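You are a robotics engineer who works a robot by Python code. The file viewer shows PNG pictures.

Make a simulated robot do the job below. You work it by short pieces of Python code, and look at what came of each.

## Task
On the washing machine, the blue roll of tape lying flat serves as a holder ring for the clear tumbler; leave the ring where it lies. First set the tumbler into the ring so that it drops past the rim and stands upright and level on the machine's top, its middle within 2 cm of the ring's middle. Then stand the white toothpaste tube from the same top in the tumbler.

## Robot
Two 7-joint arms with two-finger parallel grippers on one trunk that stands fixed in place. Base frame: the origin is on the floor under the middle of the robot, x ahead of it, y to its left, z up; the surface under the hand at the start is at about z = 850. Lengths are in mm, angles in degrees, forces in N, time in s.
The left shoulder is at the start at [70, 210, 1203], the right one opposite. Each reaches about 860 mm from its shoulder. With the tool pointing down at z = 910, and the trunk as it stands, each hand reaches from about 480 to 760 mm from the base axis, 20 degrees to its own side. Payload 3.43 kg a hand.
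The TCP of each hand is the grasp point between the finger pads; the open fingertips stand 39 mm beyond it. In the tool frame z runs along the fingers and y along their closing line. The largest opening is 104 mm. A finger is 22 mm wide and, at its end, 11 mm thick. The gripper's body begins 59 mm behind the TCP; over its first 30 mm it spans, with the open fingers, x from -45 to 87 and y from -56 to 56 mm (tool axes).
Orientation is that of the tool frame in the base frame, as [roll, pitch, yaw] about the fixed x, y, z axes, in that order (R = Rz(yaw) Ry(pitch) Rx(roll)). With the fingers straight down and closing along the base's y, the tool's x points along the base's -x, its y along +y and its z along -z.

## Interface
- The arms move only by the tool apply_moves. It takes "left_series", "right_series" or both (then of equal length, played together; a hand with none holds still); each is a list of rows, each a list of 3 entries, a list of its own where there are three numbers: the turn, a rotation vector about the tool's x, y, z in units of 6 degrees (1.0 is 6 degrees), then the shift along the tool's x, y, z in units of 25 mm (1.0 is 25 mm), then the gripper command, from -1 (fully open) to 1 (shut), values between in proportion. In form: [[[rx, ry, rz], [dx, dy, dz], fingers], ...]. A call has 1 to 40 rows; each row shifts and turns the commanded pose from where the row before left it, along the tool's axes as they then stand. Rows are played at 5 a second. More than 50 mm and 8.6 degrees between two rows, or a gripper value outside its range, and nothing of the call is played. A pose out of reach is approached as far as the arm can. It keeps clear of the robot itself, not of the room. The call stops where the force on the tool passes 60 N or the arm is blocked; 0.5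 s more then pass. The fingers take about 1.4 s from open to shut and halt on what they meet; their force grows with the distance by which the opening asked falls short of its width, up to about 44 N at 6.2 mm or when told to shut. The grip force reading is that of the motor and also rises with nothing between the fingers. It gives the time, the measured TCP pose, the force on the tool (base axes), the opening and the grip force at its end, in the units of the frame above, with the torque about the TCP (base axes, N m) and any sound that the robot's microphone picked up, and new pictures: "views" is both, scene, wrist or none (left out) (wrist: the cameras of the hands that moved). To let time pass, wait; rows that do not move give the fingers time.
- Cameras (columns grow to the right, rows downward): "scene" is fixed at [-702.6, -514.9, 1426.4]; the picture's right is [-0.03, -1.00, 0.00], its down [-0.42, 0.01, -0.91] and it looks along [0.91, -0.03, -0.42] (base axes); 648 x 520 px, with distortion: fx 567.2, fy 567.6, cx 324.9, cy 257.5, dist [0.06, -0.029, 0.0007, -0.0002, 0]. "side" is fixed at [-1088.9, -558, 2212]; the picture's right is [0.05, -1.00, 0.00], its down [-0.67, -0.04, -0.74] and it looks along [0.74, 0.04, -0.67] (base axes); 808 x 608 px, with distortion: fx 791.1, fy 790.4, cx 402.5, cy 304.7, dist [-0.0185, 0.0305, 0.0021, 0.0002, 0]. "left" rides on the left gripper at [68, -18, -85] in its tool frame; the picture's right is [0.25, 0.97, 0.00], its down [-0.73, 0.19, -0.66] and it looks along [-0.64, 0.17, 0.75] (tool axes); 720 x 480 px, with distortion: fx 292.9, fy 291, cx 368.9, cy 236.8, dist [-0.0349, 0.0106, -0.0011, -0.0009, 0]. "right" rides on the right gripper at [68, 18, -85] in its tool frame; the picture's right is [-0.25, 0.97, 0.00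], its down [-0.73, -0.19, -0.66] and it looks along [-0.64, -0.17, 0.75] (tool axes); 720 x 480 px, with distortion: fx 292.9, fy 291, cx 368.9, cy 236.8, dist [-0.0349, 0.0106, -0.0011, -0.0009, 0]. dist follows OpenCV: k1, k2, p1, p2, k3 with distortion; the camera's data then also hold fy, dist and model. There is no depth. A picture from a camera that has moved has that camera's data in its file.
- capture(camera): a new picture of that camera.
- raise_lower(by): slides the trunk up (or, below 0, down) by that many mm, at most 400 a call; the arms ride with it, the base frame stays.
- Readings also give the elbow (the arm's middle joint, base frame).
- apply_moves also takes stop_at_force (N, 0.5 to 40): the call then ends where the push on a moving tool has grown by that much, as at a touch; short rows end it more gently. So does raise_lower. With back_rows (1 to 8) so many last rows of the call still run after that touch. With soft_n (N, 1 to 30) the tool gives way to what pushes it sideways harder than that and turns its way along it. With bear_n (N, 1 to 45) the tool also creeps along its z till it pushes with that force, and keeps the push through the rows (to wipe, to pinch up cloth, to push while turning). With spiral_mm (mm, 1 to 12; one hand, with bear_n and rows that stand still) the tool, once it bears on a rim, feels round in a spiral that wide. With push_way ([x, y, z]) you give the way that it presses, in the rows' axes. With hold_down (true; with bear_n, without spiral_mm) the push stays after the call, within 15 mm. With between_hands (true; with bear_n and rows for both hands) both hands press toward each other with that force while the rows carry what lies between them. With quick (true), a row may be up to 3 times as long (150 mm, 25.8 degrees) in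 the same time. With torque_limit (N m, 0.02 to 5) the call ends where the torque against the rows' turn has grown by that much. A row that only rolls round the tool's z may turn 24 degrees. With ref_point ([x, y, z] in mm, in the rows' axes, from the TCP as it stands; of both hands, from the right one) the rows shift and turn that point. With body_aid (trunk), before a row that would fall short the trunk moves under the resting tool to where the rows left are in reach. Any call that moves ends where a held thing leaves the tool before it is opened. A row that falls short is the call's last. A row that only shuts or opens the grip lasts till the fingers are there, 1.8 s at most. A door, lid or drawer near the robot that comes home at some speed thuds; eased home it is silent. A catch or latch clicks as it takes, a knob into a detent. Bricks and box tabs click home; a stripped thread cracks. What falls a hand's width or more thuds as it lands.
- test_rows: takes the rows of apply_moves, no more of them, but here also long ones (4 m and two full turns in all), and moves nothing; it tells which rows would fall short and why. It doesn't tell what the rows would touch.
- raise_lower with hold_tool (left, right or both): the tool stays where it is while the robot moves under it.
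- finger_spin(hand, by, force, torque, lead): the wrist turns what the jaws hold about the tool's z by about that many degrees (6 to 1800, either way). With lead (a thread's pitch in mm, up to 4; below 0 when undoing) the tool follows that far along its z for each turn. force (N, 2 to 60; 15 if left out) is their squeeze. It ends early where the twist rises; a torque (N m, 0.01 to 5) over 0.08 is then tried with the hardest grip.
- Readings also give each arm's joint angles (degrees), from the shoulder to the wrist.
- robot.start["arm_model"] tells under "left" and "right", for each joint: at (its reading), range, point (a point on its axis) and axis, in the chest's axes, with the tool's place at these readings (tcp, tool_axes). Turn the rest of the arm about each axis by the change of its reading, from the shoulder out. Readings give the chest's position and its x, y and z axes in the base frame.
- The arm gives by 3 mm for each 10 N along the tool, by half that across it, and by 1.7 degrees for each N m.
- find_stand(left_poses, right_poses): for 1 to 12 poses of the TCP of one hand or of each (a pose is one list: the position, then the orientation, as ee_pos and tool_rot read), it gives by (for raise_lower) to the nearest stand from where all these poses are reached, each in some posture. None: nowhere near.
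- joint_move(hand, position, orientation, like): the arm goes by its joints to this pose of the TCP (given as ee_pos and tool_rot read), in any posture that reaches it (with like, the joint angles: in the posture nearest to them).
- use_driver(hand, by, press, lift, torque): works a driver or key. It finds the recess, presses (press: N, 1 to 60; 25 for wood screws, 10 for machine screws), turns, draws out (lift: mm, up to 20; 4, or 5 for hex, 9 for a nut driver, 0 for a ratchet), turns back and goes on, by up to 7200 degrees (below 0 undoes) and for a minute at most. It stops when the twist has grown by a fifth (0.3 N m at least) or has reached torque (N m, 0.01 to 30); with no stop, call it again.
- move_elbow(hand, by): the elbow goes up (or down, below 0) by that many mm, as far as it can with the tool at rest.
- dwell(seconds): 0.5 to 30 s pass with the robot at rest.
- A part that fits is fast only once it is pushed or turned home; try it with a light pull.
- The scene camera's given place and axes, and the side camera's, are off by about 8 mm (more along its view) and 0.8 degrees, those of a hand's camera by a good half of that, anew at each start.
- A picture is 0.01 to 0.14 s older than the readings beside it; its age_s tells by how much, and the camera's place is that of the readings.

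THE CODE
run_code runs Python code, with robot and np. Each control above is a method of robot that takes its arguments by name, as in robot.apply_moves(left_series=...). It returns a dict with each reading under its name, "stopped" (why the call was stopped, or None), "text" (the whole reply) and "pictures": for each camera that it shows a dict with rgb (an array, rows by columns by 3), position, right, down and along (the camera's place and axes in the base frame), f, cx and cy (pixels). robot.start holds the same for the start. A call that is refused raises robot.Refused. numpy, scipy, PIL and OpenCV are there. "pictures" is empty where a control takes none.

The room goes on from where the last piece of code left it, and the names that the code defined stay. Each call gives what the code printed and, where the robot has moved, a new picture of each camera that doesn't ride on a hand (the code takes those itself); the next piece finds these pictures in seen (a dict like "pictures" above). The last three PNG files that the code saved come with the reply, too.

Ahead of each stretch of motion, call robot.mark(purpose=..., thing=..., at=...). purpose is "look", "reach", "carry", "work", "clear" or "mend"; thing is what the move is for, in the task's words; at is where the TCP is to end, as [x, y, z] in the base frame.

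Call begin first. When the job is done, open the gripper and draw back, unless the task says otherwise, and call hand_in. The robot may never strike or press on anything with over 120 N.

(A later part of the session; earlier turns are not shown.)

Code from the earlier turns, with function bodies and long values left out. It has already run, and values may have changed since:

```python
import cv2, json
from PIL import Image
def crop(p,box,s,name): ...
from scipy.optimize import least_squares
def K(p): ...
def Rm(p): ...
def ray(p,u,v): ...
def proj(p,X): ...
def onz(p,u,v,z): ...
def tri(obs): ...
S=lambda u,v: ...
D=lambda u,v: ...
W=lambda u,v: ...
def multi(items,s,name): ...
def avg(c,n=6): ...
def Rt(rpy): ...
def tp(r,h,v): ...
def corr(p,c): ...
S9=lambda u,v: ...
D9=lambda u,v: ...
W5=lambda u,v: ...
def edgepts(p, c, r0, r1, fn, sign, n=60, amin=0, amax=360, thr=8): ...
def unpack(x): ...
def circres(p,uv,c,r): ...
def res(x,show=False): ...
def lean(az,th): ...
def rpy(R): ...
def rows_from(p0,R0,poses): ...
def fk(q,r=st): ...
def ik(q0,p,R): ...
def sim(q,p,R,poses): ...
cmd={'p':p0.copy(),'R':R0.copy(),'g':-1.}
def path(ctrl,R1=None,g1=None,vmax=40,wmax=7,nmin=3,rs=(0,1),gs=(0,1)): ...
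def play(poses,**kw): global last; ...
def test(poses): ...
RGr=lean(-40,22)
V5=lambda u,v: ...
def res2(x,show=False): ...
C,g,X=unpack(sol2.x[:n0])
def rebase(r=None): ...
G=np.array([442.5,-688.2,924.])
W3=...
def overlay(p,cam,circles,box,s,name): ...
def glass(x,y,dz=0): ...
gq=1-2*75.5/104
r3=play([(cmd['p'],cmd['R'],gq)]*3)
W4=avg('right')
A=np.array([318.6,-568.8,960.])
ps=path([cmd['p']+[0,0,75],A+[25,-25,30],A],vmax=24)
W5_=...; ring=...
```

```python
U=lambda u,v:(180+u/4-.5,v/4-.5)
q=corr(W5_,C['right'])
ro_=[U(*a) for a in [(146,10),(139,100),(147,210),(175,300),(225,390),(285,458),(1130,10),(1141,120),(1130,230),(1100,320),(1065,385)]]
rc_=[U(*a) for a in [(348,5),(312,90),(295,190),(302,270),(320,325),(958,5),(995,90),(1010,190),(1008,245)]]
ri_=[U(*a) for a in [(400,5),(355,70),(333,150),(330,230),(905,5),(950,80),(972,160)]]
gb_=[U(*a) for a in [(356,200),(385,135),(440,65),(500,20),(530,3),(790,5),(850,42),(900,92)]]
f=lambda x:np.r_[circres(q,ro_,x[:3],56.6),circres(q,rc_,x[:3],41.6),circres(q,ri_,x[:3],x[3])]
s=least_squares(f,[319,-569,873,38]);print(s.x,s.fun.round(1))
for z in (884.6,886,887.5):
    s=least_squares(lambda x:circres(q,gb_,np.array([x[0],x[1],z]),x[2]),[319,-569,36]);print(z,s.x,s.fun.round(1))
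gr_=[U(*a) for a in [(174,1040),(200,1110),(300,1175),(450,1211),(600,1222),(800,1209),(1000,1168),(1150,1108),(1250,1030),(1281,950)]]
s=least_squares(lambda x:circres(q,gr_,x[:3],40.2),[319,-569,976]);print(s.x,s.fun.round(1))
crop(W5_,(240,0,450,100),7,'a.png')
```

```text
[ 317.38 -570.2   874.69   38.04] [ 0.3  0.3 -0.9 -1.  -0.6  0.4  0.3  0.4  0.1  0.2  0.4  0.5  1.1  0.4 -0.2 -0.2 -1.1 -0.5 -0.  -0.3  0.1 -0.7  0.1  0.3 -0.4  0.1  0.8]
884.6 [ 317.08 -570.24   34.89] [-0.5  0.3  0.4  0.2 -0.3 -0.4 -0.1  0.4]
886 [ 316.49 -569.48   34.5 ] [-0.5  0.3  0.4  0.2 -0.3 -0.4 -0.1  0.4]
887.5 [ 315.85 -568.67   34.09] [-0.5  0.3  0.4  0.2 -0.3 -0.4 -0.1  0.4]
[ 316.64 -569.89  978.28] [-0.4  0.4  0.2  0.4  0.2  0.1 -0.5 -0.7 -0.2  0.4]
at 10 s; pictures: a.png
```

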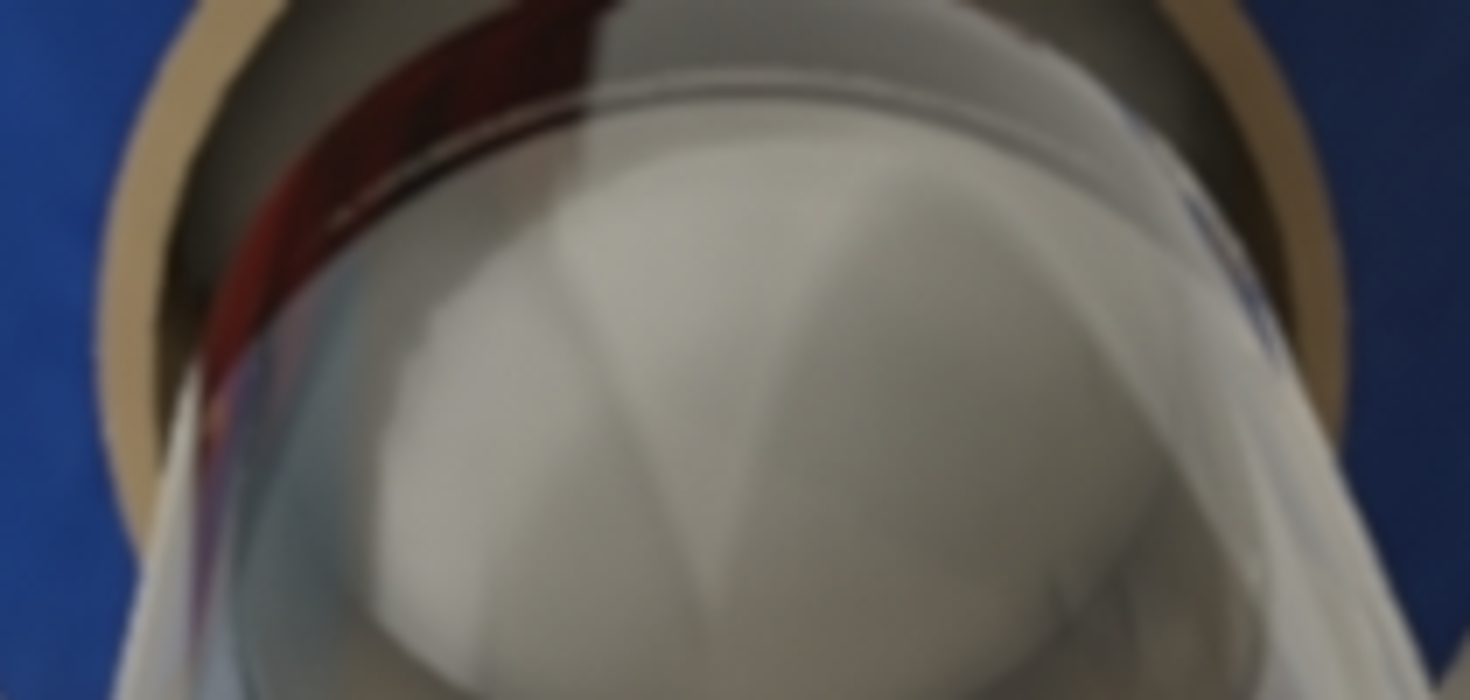

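```python
b=cmd['p']+[0.7,-0.5,0]
ps=[(np.array([b[0],b[1],z]),cmd['R'],cmd['g']) for z in (956,951,946,941,936,931,927.5,925,923.5,922,920.5)]
robot.mark(purpose='carry',thing='clear tumbler',at=[320.,-569.5,923.])
r5=play(ps,stop_at_force=4)
W6=avg('right');S6=avg('scene');D6=avg('side')
gl=glass(318.6,-568.8,0)
overlay(W6,'right',gl+ring,(150,0,590,330),3,'a.png')
overlay(S6,'scene',gl+ring,(285,215,395,330),9,'b.png')
overlay(D6,'side',gl+ring,(385,245,495,355),9,'c.png')
```

```text
clock: 12.1
right_ee_pos: [318.6, -570.1, 923.6]
right_tool_rot: [-179.8, 22.3, 139.9]
right_ft_force: [-0.1, 1.2, -2.9]
right_moment: [-0.02, -0.02, 0.01]
right_gripper_width: 79.3
right_gripper_force: 20.1
right_joint angles: [20.8, 109.8, -48.5, 121.2, -47.0, -16.7, 149.1]
right_elbow: [56.5, -550.9, 1301.2]
right joints allow a turn about the tool's z of: [20.0, -320.0]
trunk travel left (down, up): [-696.0, 244.0]
chest position: [3.8, -2.9, 1201.9]
chest axes: [[1.0, 0.0, -0.0027], [0.0, 1.0, 0.003], [0.0027, -0.003, 1.0]]
stopped in row 10 (right hand): the force on the tool changed by as much as was asked; the commanded pose now lies on the row's line, as far along as the tool got
stopped stopped in row 10 (right hand): the force on the tool changed by as much as was asked; the commanded pose now lies on the row's line, as far along as the tool got cmd [ 319.3 -569.3  920.5] [180.  22. 140.]
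at 12 s; pictures: scene, side, a.png, b.png, c.png
```

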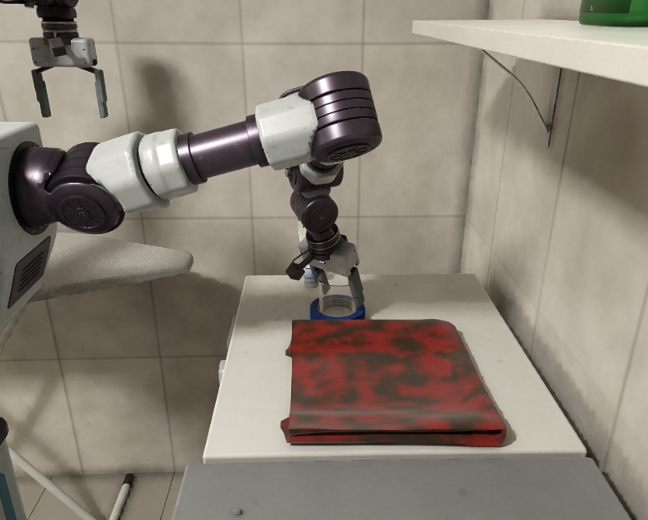

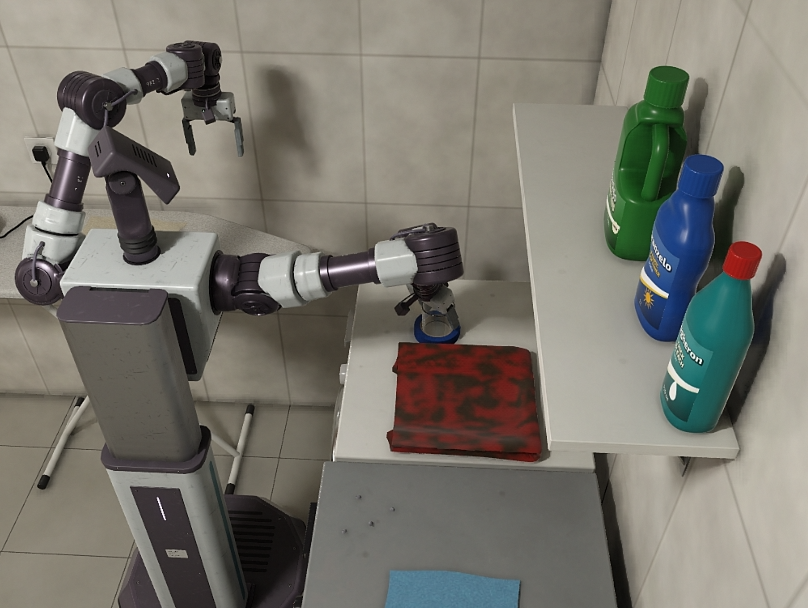

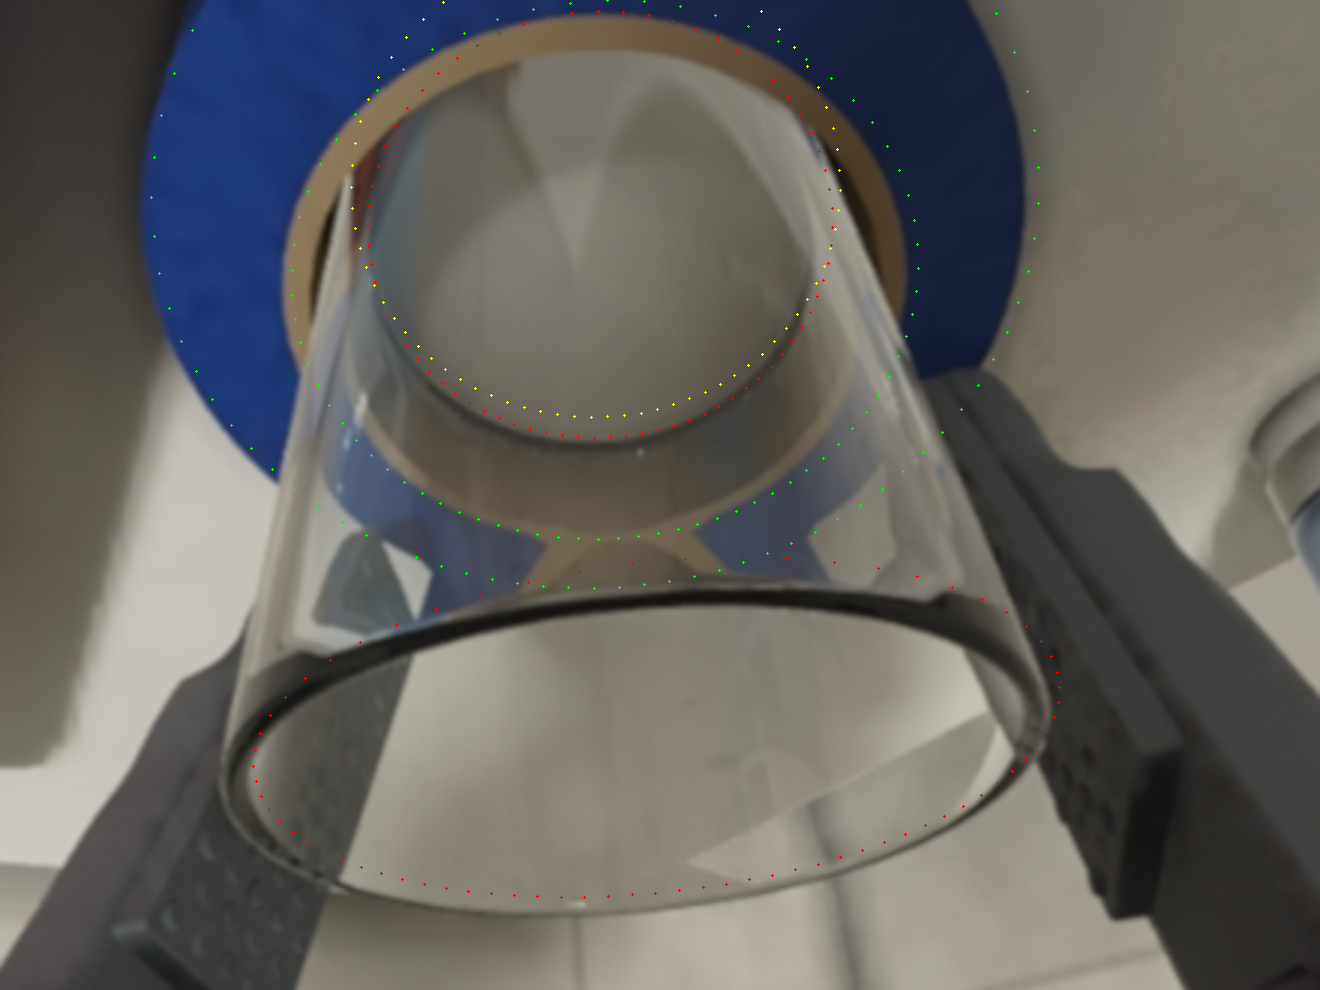

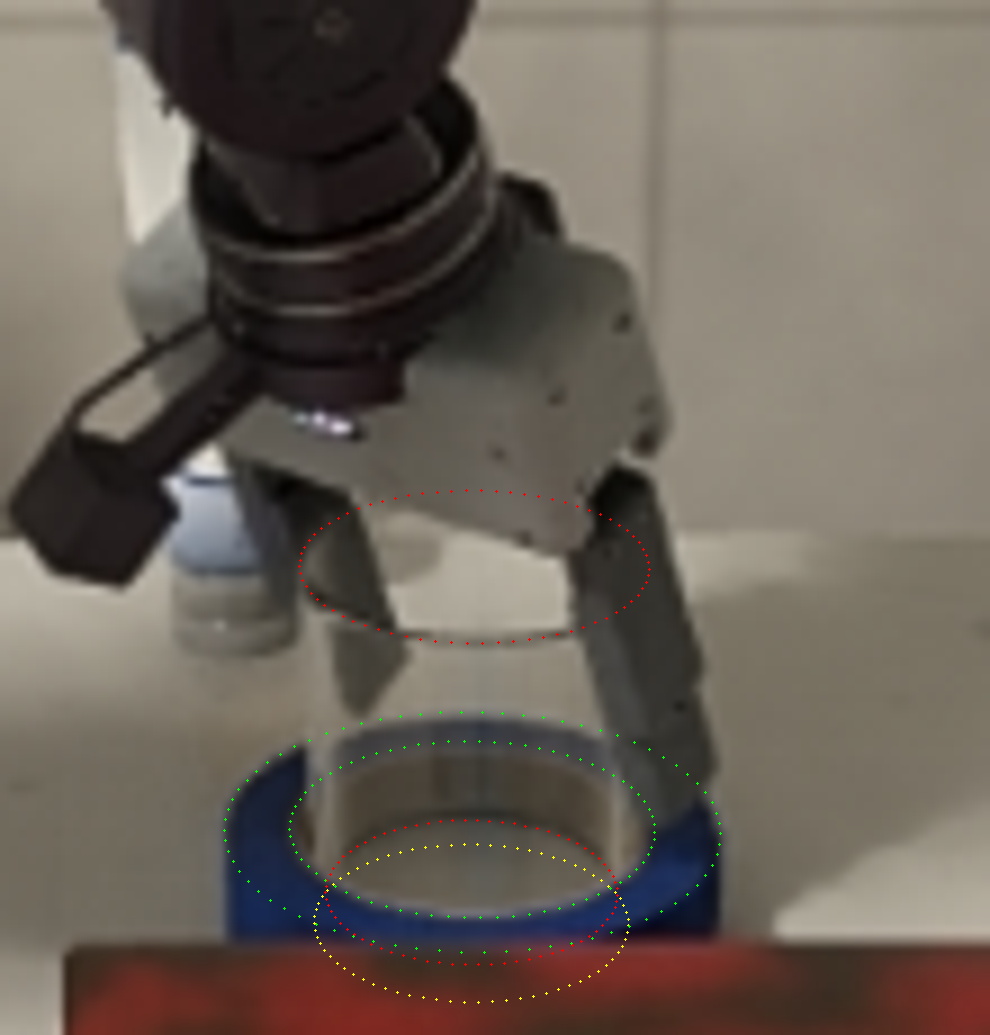

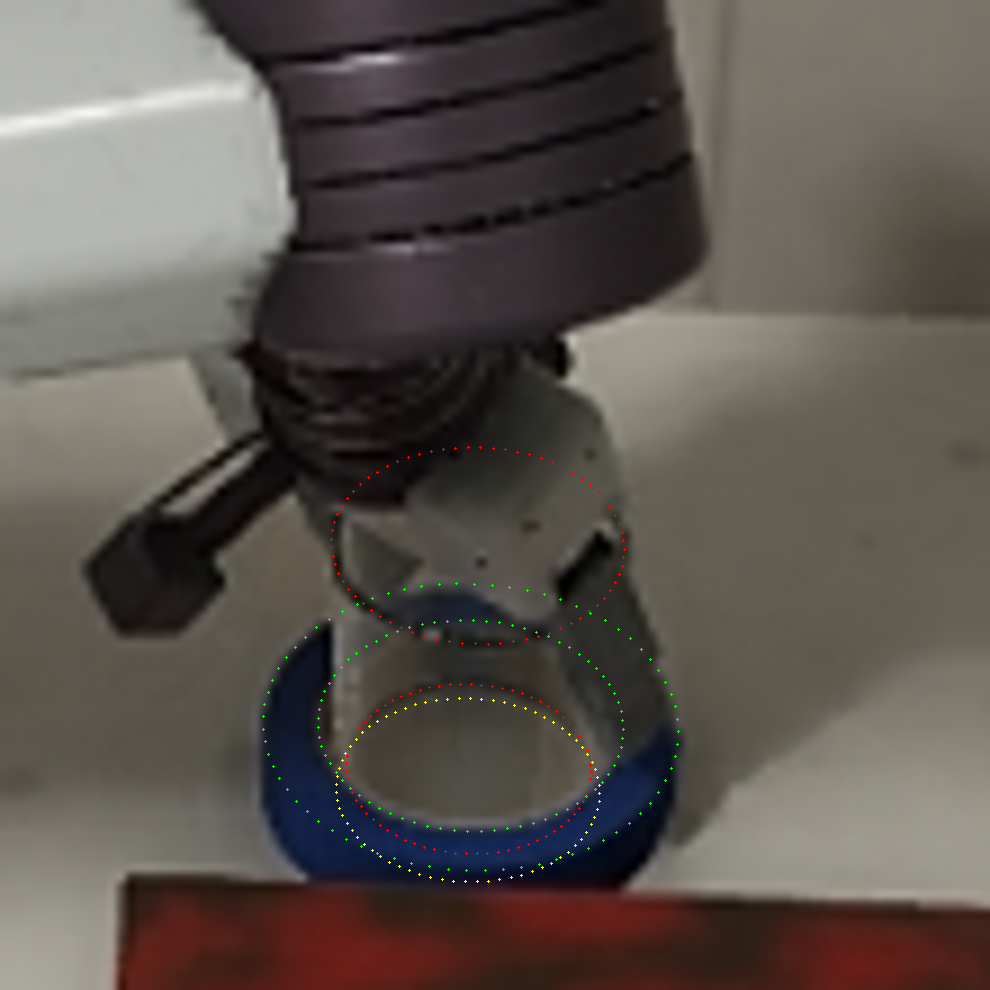

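```python
rebase()
T=np.array([472.,-515.3,1005])
for az,th,az2 in ((102,0,102),(102,-15,102),(102,-25,102),(-78,15,-45),(-78,30,-40),(12,0,12),(12,15,0)):
    Rb=lean(az,th);Rc=lean(az2,th)
    poses=[(cmd['p']+[0,0,70],cmd['R'],-1),(T+[0,0,70],Rb,0),(T,Rb,0),(T+[0,0,115],Rb,1),([319,-569,1120],Rc,1),([319,-569,1010],Rc,1),([319,-569,1150],Rc,1)]
    print(az,th,robot.test_rows(right_series=rows_from(cmd['p'],cmd['R'],poses))['text'])
    if az==102: sim(last['right_joint angles'],cmd['p'],cmd['R'],poses)
```

```text
102 0 every row is in reach
[ 318.6 -570.1  993.6] [ 22. 116. -41. 123. -53.  -8. 152.] 0.0 elb [  38. -537. 1342.] j5 [ 243. -511. 1251.] wr [ 261. -521. 1178.]
[ 472.  -515.3 1075. ] [-32. 145.  -9.  87. -36.  46.  23.] 0.0 elb [ 248. -419. 1431.] j5 [ 441. -470. 1327.] wr [ 472. -515. 1274.]
[ 472.  -515.3 1005. ] [-39. 141.  -6.  89. -32.  38.  25.] 0.0 elb [ 266. -438. 1395.] j5 [ 444. -478. 1264.] wr [ 472. -515. 1204.]
[ 472.  -515.3 1120. ] [-29. 147.  -9.  84. -40.  52.  19.] 0.0 elb [ 239. -407. 1447.] j5 [ 441. -464. 1366.] wr [ 472. -515. 1319.]
[ 319. -569. 1120.] [ -4. 142. -30. 102. -43.  44.   7.] 0.0 elb [ 115. -440. 1471.] j5 [ 302. -519. 1374.] wr [ 319. -569. 1319.]
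[ 319. -569. 1010.] [-10. 131. -30. 106. -39.  28.  10.] 0.0 elb [ 136. -488. 1416.] j5 [ 306. -536. 1276.] wr [ 319. -569. 1209.]
[ 319. -569. 1150.] [ -4. 145. -30. 100. -44.  48.   5.] 0.0 elb [ 113. -426. 1484.] j5 [ 303. -515. 1400.] wr [ 319. -569. 1349.]
102 -15 every row is in reach
[ 318.6 -570.1  993.6] [ 22. 116. -41. 123. -53.  -8. 152.] 0.0 elb [  38. -537. 1342.] j5 [ 243. -511. 1251.] wr [ 261. -521. 1178.]
[ 472.  -515.3 1075. ] [-30. 147.  -4.  97. -43.  28.  27.] 0.0 elb [ 246. -405. 1444.] j5 [ 436. -421. 1324.] wr [ 461. -465. 1268.]
[ 472.  -515.3 1005. ] [-38. 143.  -3.  99. -40.  19.  30.] 0.0 elb [ 270. -422. 1408.] j5 [ 441. -429. 1261.] wr [ 461. -465. 1198.]
[ 472.  -515.3 1120. ] [-27. 147.  -1.  94. -51.  32.  21.] 0.0 elb [ 230. -404. 1456.] j5 [ 436. -416. 1365.] wr [ 461. -465. 1313.]
[ 319. -569. 1120.] [  2. 139. -23. 113. -55.  23.  12.] 0.0 elb [  89. -450. 1466.] j5 [ 293. -475. 1373.] wr [ 308. -519. 1313.]
[ 319. -569. 1010.] [ -6. 128. -24. 117. -50.   6.  16.] 0.0 elb [ 120. -497. 1408.] j5 [ 300. -492. 1273.] wr [ 308. -519. 1203.]
[ 319. -569. 1150.] [  3. 142. -22. 111. -56.  28.  10.] 0.0 elb [  84. -436. 1478.] j5 [ 292. -470. 1398.] wr [ 308. -519. 1343.]
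102 -25 every row is in reach
[ 318.6 -570.1  993.6] [ 22. 116. -41. 123. -53.  -8. 152.] 0.0 elb [  38. -537. 1342.] j5 [ 243. -511. 1251.] wr [ 261. -521. 1178.]
[ 472.  -515.3 1075. ] [-31. 147.   1. 102. -51.  15.  30.] 0.0 elb [ 250. -403. 1443.] j5 [ 435. -389. 1315.] wr [ 454. -433. 1256.]
[ 472.  -515.3 1005. ] [-40. 144.   2. 104. -47.   7.  34.] 0.0 elb [ 279. -416. 1405.] j5 [ 441. -396. 1251.] wr [ 454. -433. 1186.]
[ 472.  -515.3 1120. ] [-27. 147.   4. 100. -58.  20.  26.] 0.0 elb [ 232. -401. 1456.] j5 [ 433. -385. 1356.] wr [ 454. -433. 1301.]
[ 319. -569. 1120.] [  3. 137. -18. 120. -62.  10.  18.] 0.0 elb [  85. -458. 1459.] j5 [ 289. -445. 1363.] wr [ 301. -487. 1301.]
[ 319. -569. 1010.] [ -8. 126. -19. 124. -58.  -7.  23.] 0.0 elb [ 126. -502. 1399.] j5 [ 300. -463. 1263.] wr [ 301. -487. 1191.]
[ 319. -569. 1150.] [  5. 140. -17. 118. -63.  15.  15.] 0.0 elb [  77. -445. 1471.] j5 [ 287. -441. 1389.] wr [ 301. -487. 1331.]
-78 15 right hand would fall short: row 2, 3, 4, 5 (row 2: joint 5, 7 at its end (1 is at the shoulder); short by 110.0 mm and 23.0 degrees; another posture of the arm reaches the last pose; with body_aid the robot looks for a place from which the rows are in reach)
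-78 30 right hand would fall short: row 2, 3, 4, 5 (row 2: joint 5, 7 at its end (1 is at the shoulder); short by 123.0 mm and 26.0 degrees; another posture of the arm reaches the last pose; with body_aid the robot looks for a place from which the rows are in reach)
12 0 every row is in reach
12 15 every row is in reach
at 12 s; pictures: scene, side
```

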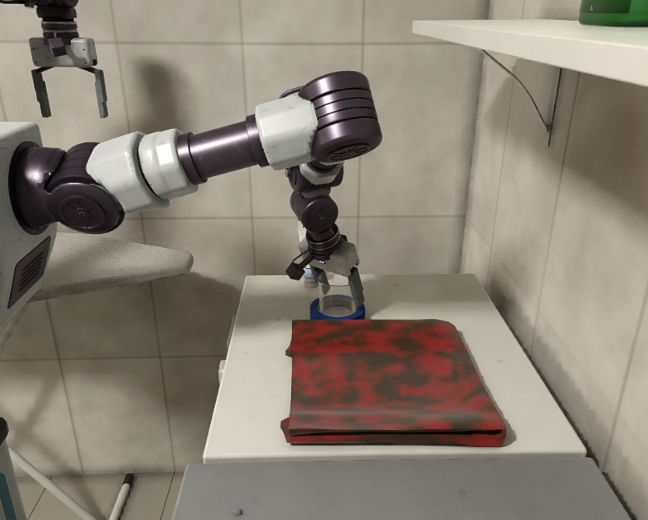

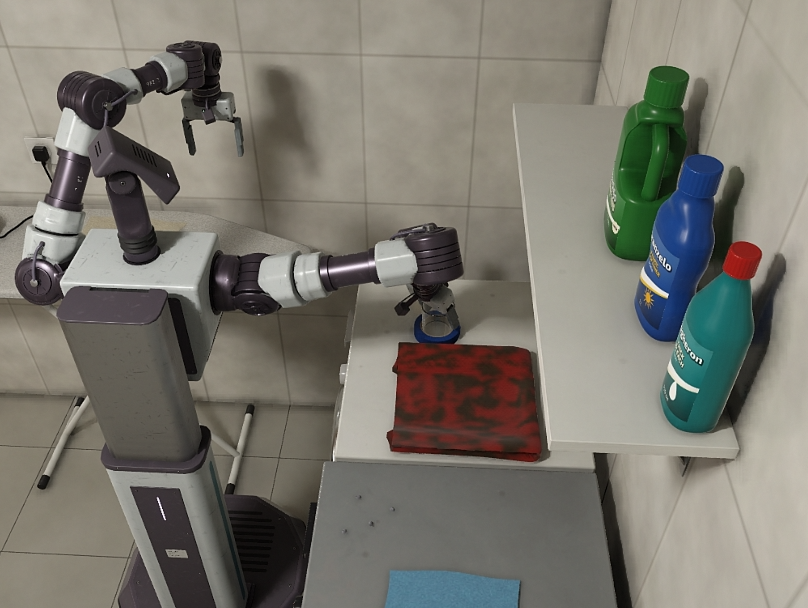

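```python
up=cmd['p']+[0,0,76]
hold=[(cmd['p'].copy(),cmd['R'],gg) for gg in (-0.75,-1,-1)]
cmd['g']=-1.
ps=hold+path([up],vmax=26)
if test(ps):
    robot.mark(purpose='clear',thing='clear tumbler',at=[float(v) for v in up])
    r6=play(ps)
    W7=avg('right');S7=avg('scene');D7=avg('side')
    overlay(W7,'right',gl+ring,(0,0,720,480),2,'a.png')
    overlay(S7,'scene',gl+ring,(285,215,395,330),9,'b.png')
    overlay(D7,'side',gl+ring,(385,245,495,355),9,'c.png')
```

```text
7 every row is in reach
clock: 14.7
right_ee_pos: [319.0, -570.8, 1000.6]
right_tool_rot: [-179.8, 22.1, 140.0]
right_ft_force: [0.2, 0.5, 0.1]
right_moment: [0.03, 0.02, -0.02]
right_gripper_width: 104.3
right_gripper_force: 0.0
right_joint angles: [23.1, 117.7, -39.8, 123.1, -54.2, -6.1, 152.2]
right_elbow: [33.8, -532.5, 1346.5]
right joints allow a turn about the tool's z of: [20.0, -330.0]
trunk travel left (down, up): [-696.0, 244.0]
chest position: [3.6, -2.6, 1202.0]
chest axes: [[1.0, 0.0, -0.0026], [0.0, 1.0, 0.0027], [0.0026, -0.0027, 1.0]]
stopped None cmd [ 318.6 -570.1  999.6] [-179.8   22.3  139.9]
at 15 s; pictures: scene, side, a.png, b.png, c.png
```

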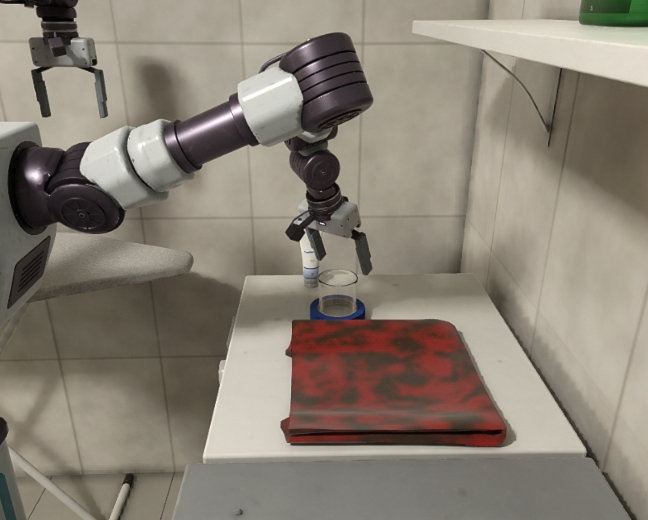

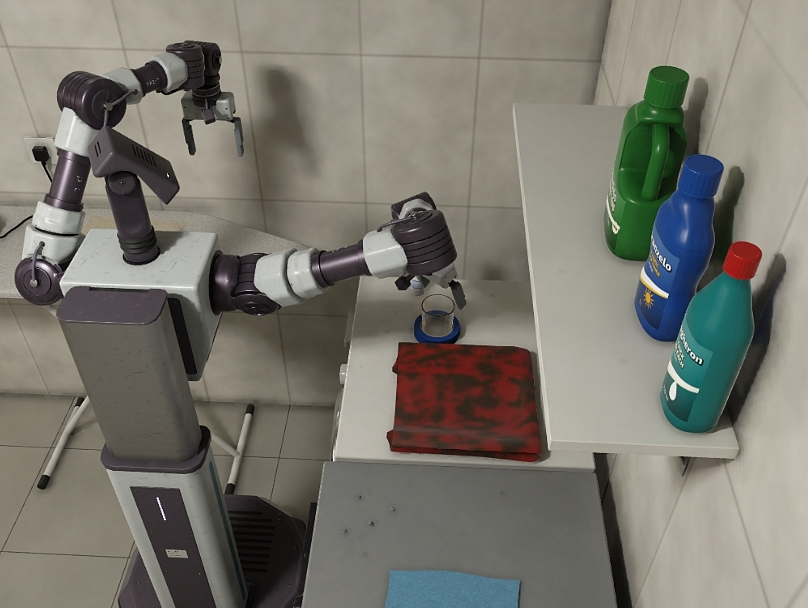

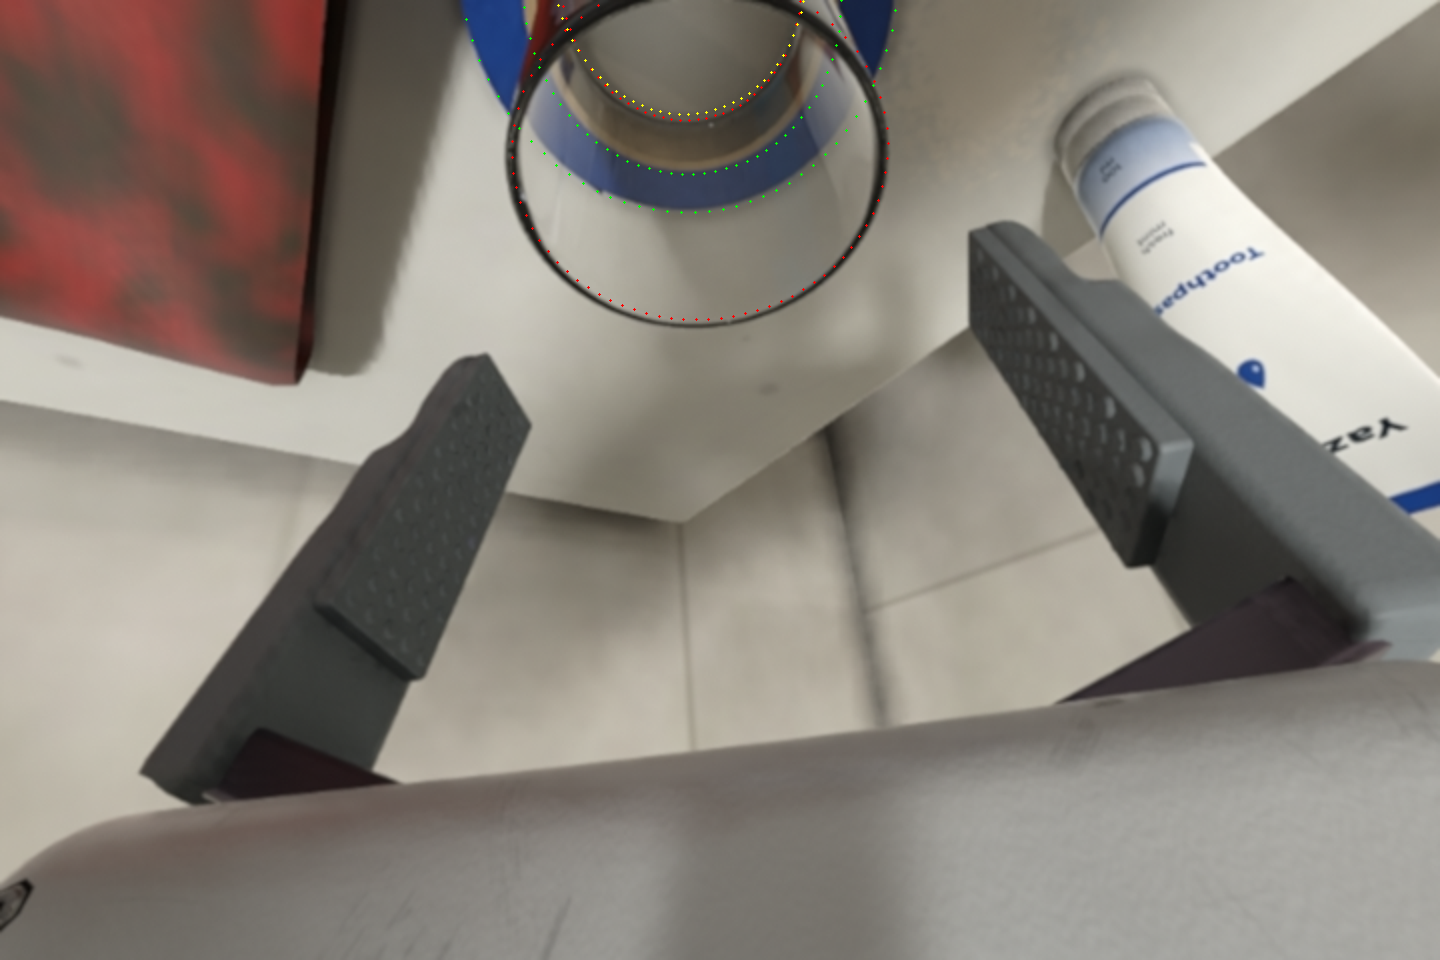

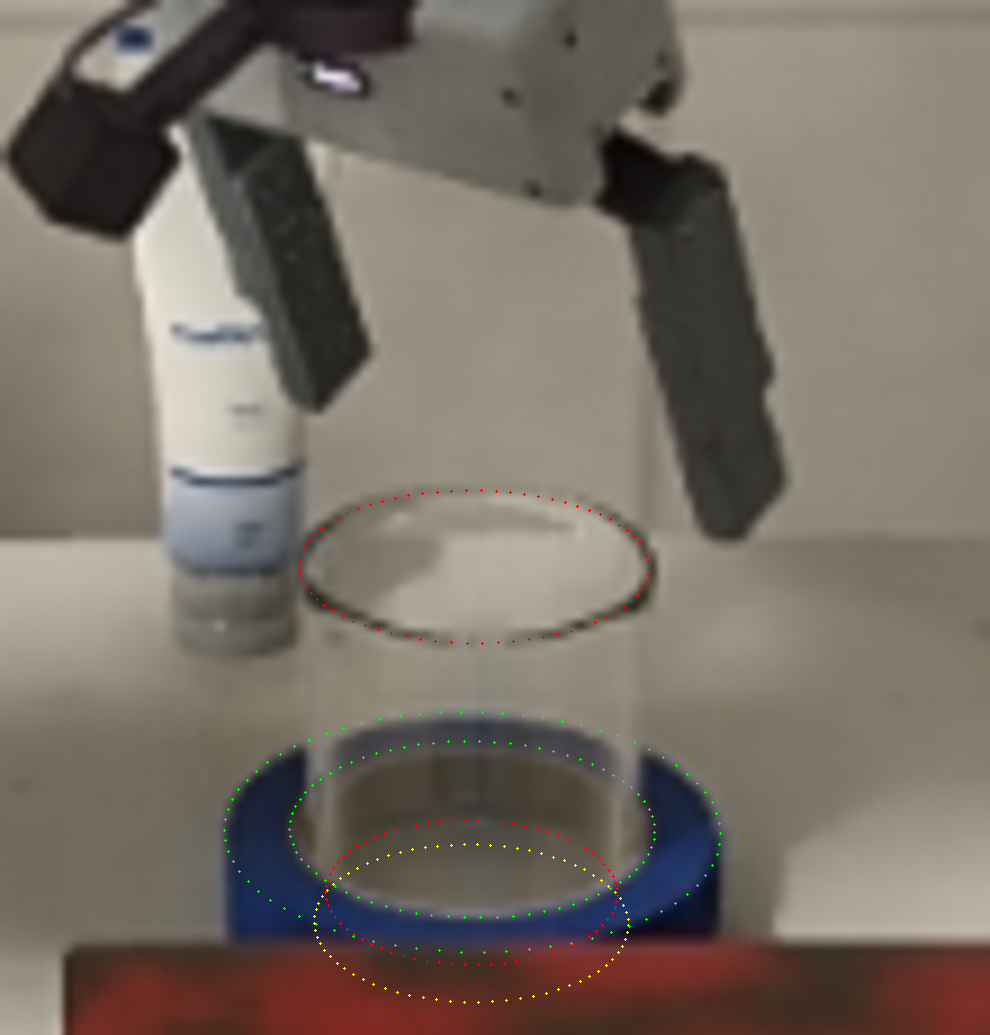

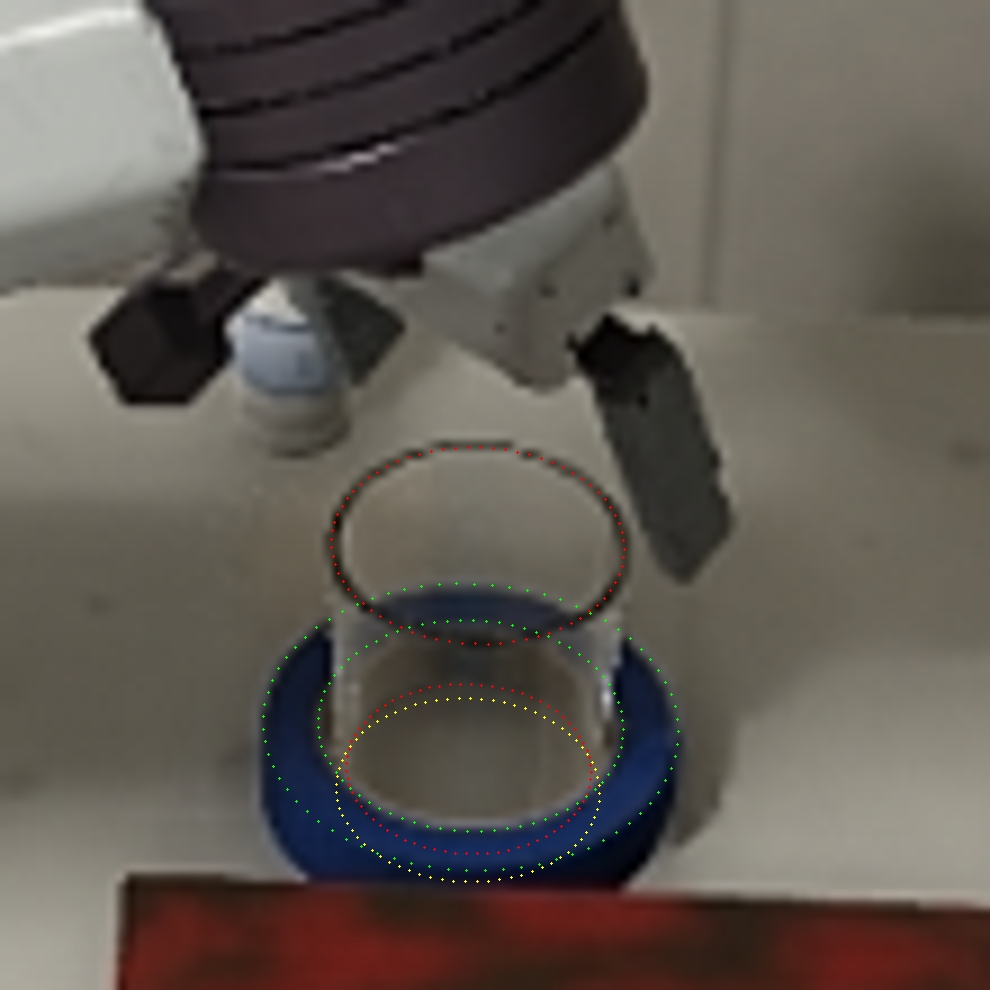

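```python
rebase()
RT=lean(102,0)
preT=np.array([472.,-515.3,1075])
ps=path([cmd['p']+[5,0,85],preT+[-50,-15,25],preT],RT,g1=0.0,wmax=8.4)
def clear(ps):
    tb=np.array([X['cl']+(X['cr']-X['cl'])*a-[0,0,h] for a in np.linspace(0,1,7) for h in range(0,100,5)]);o=[]
    for p,R,gq in ps:
        w=(1-gq)*26
        F=np.array([p+R@[x,s*(w+t),z] for x in(-11,11) for s in(-1,1) for t in (0,14) for z in (39,20,0,-30,-59)])
        o.append(round(np.linalg.norm(F[:,None]-tb[None],axis=2).min()))
    return o
print(clear(ps))
if test(ps) and min(clear(ps))>20:
    robot.mark(purpose='reach',thing='white toothpaste tube',at=[472.,-515.,1003.])
    r7=play(ps)
    W8=avg('right');S8=avg('scene');D8=avg('side')
    tb=[(X['cl'],.5,(255,0,0)),(X['cr'],.5,(255,0,0)),([472,-515.3,848],17,(255,0,0))]
    overlay(W8,'right',gl+ring+tb,(0,0,720,480),2,'a.png')
    overlay(S8,'scene',gl+ring+tb,(270,160,395,330),7,'b.png')
    overlay(D8,'side',gl+ring+tb,(370,185,495,355),7,'c.png')
```

```text
[95, 96, 98, 101, 103, 105, 106, 106, 105, 94, 80, 68, 55, 46, 40, 37, 34, 32, 32, 33, 34, 34]
22 every row is in reach
clock: 19.6
right_ee_pos: [473.0, -514.8, 1073.8]
right_tool_rot: [-179.9, 0.1, -78.0]
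right_ft_force: [0.0, 0.3, 0.9]
right_moment: [-0.02, 0.01, 0.02]
right_gripper_width: 52.1
right_gripper_force: 0.0
right_joint angles: [-31.6, 138.6, 2.6, 85.9, -52.1, 42.1, 14.7]
right_elbow: [236.0, -444.0, 1410.9]
right joints allow a turn about the tool's z of: [170.0, -190.0]
trunk travel left (down, up): [-696.0, 244.0]
chest position: [4.4, -3.7, 1201.0]
chest axes: [[1.0, 0.0, -0.0036], [0.0, 1.0, 0.0023], [0.0036, -0.0023, 1.0]]
stopped None cmd [ 472.  -515.3 1075. ] [180.   0. -78.]
at 20 s; pictures: scene, side, a.png, b.png, c.png
```

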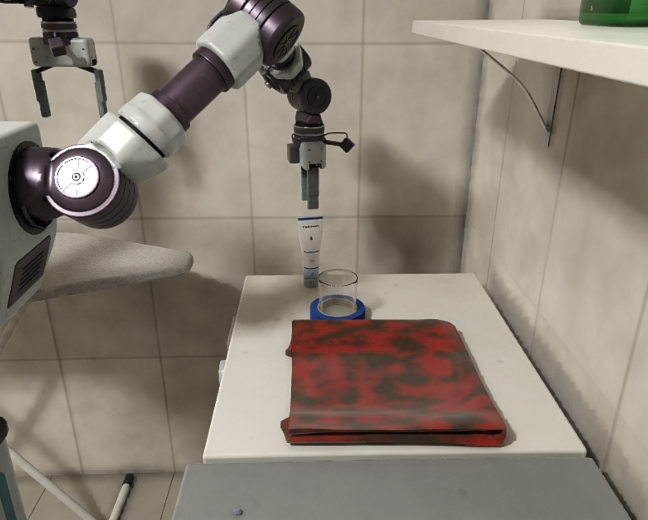

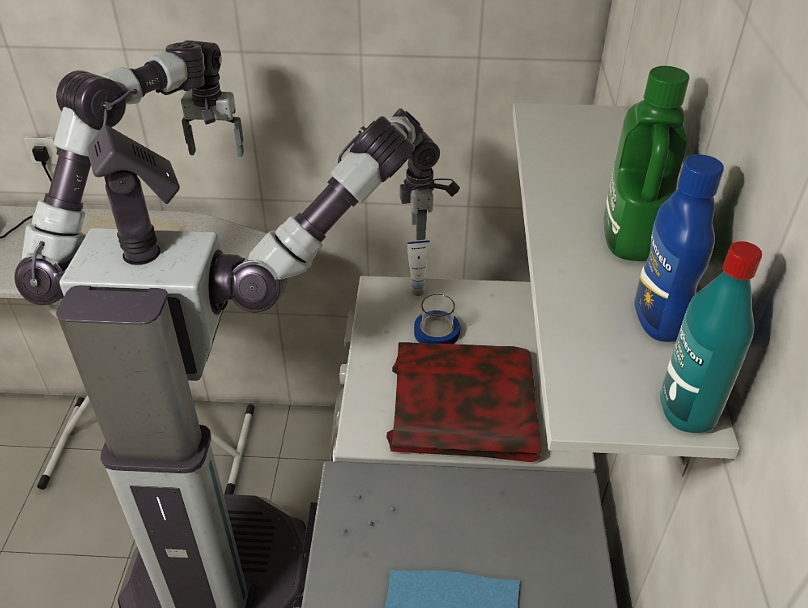

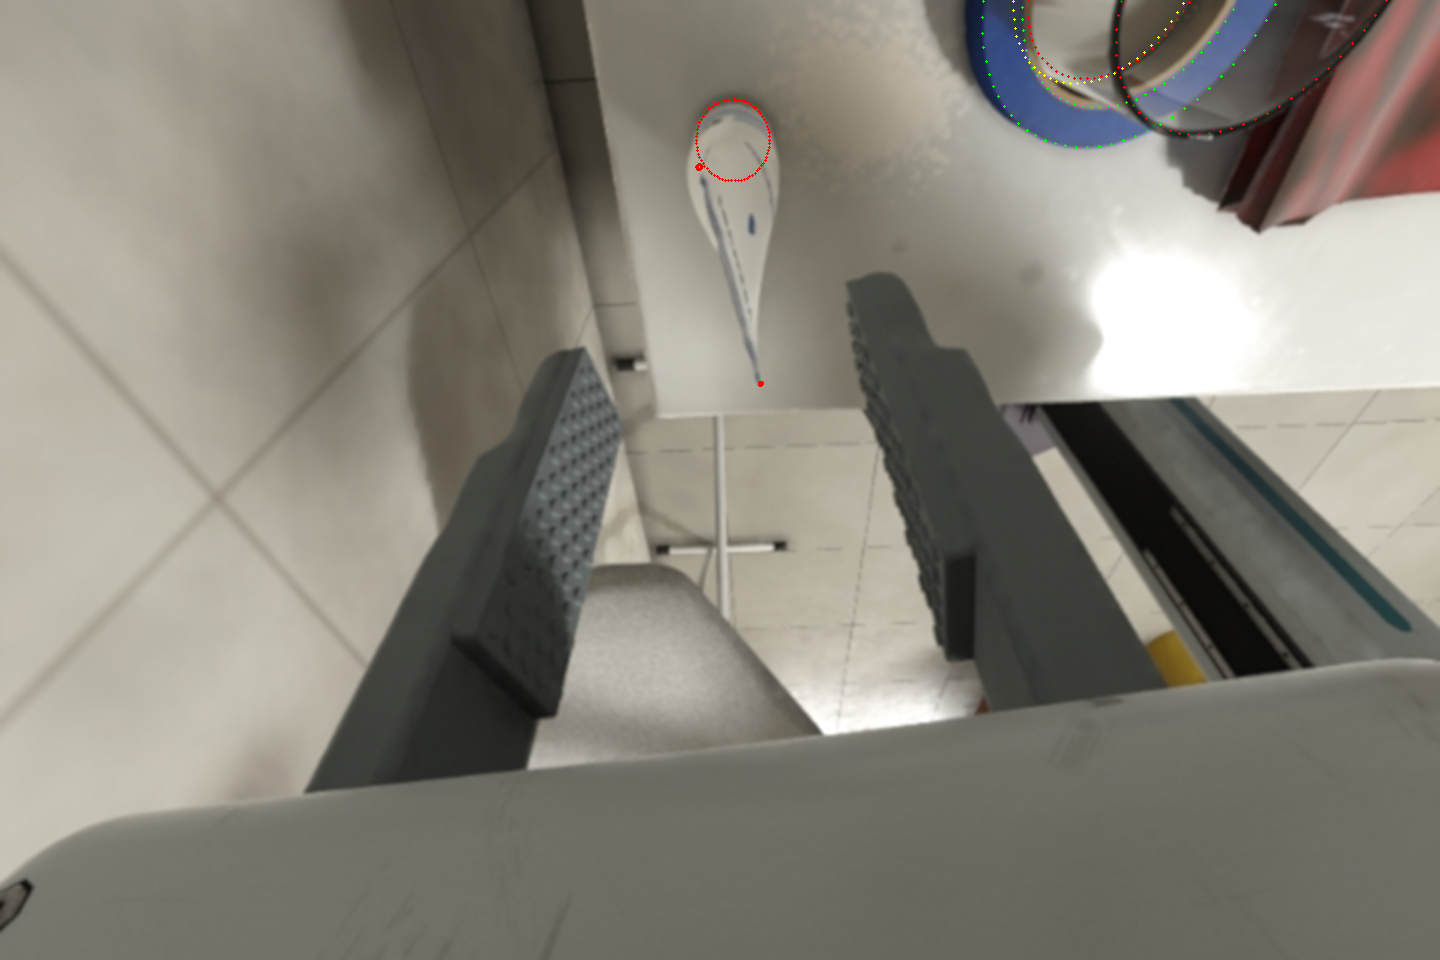

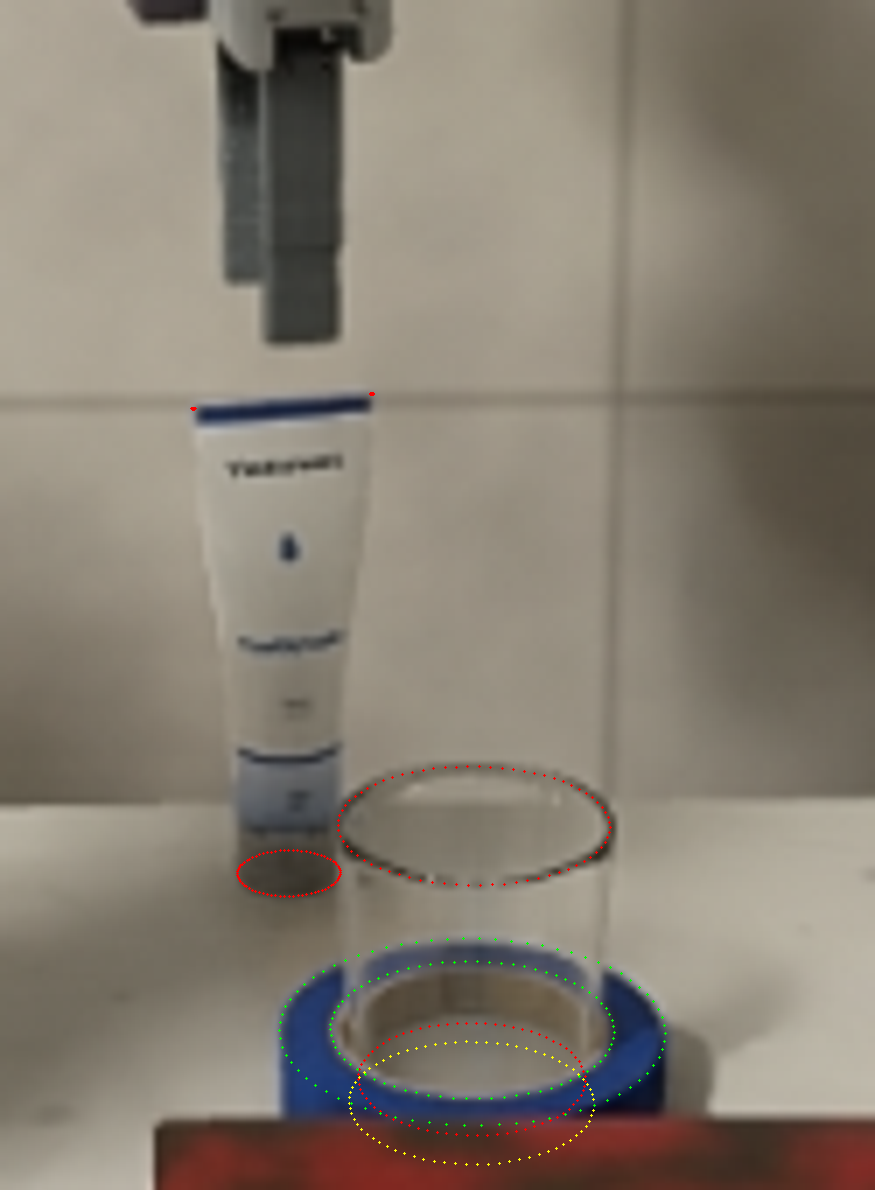

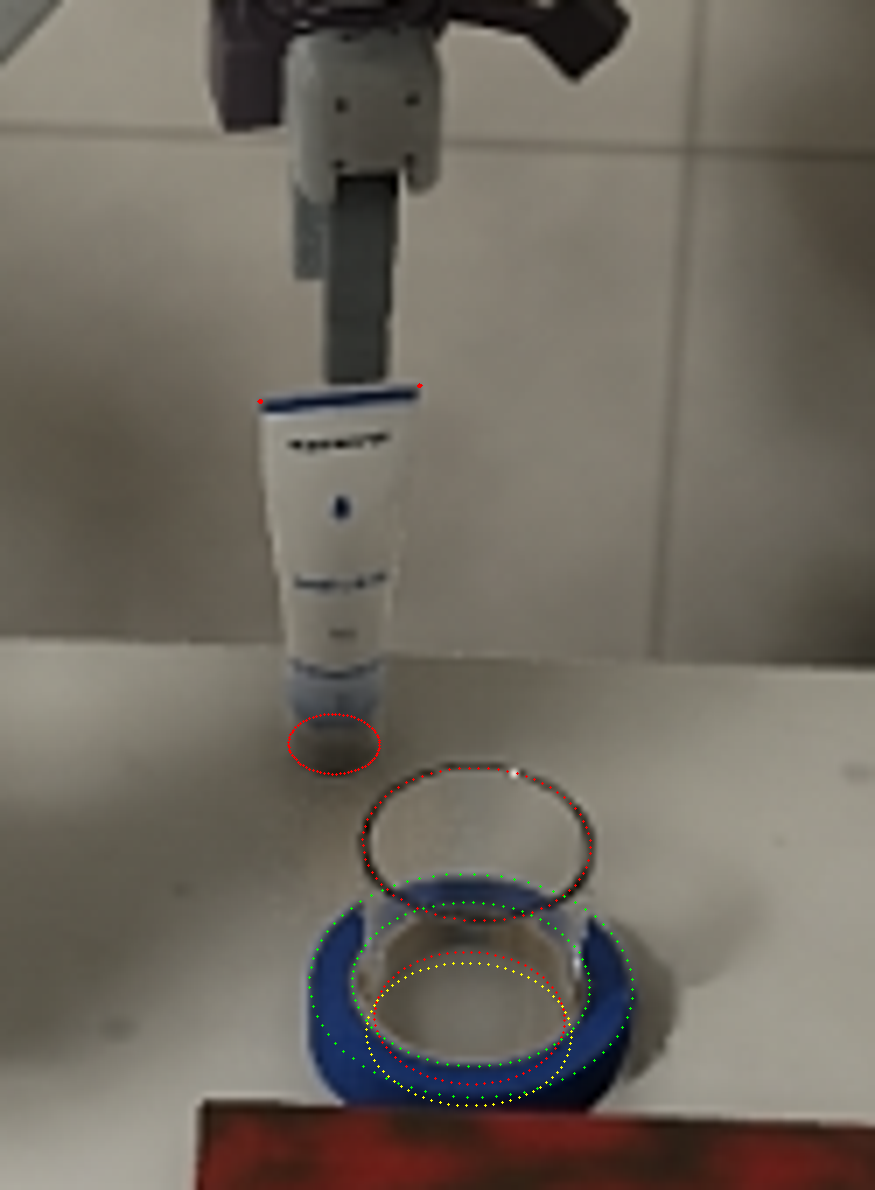

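```python
rebase()
T=np.array([471.8,-515.0,1003])
ps=path([T],RT,g1=1-2*34/104,vmax=22)
robot.mark(purpose='reach',thing='white toothpaste tube',at=[float(v) for v in T])
r8=play(ps)
W9=avg('right')
mid=[(tp(r8,'right',[x,0,-10.5]),.3,(0,255,0)) for x in (-28,-14,0,14,28)]
overlay(W9,'right',tb+mid,(200,0,560,400),3,'a.png')
```

```text
clock: 21.3
right_ee_pos: [471.3, -516.1, 1004.3]
right_tool_rot: [-179.8, 0.0, -78.0]
right_ft_force: [0.3, -0.1, -0.6]
right_moment: [0.0, -0.01, -0.02]
right_gripper_width: 33.0
right_gripper_force: 0.1
right_joint angles: [-38.2, 133.8, 4.6, 88.6, -47.3, 33.6, 17.7]
right_elbow: [245.0, -462.2, 1377.5]
right joints allow a turn about the tool's z of: [170.0, -200.0]
trunk travel left (down, up): [-696.0, 244.0]
chest position: [4.2, -3.9, 1201.0]
chest axes: [[1.0, 0.0, -0.0035], [0.0, 1.0, 0.0024], [0.0035, -0.0024, 1.0]]
stopped None cmd [ 471.8 -515.  1003. ] [180.   0. -78.]
at 21 s; pictures: scene, side, a.png
```

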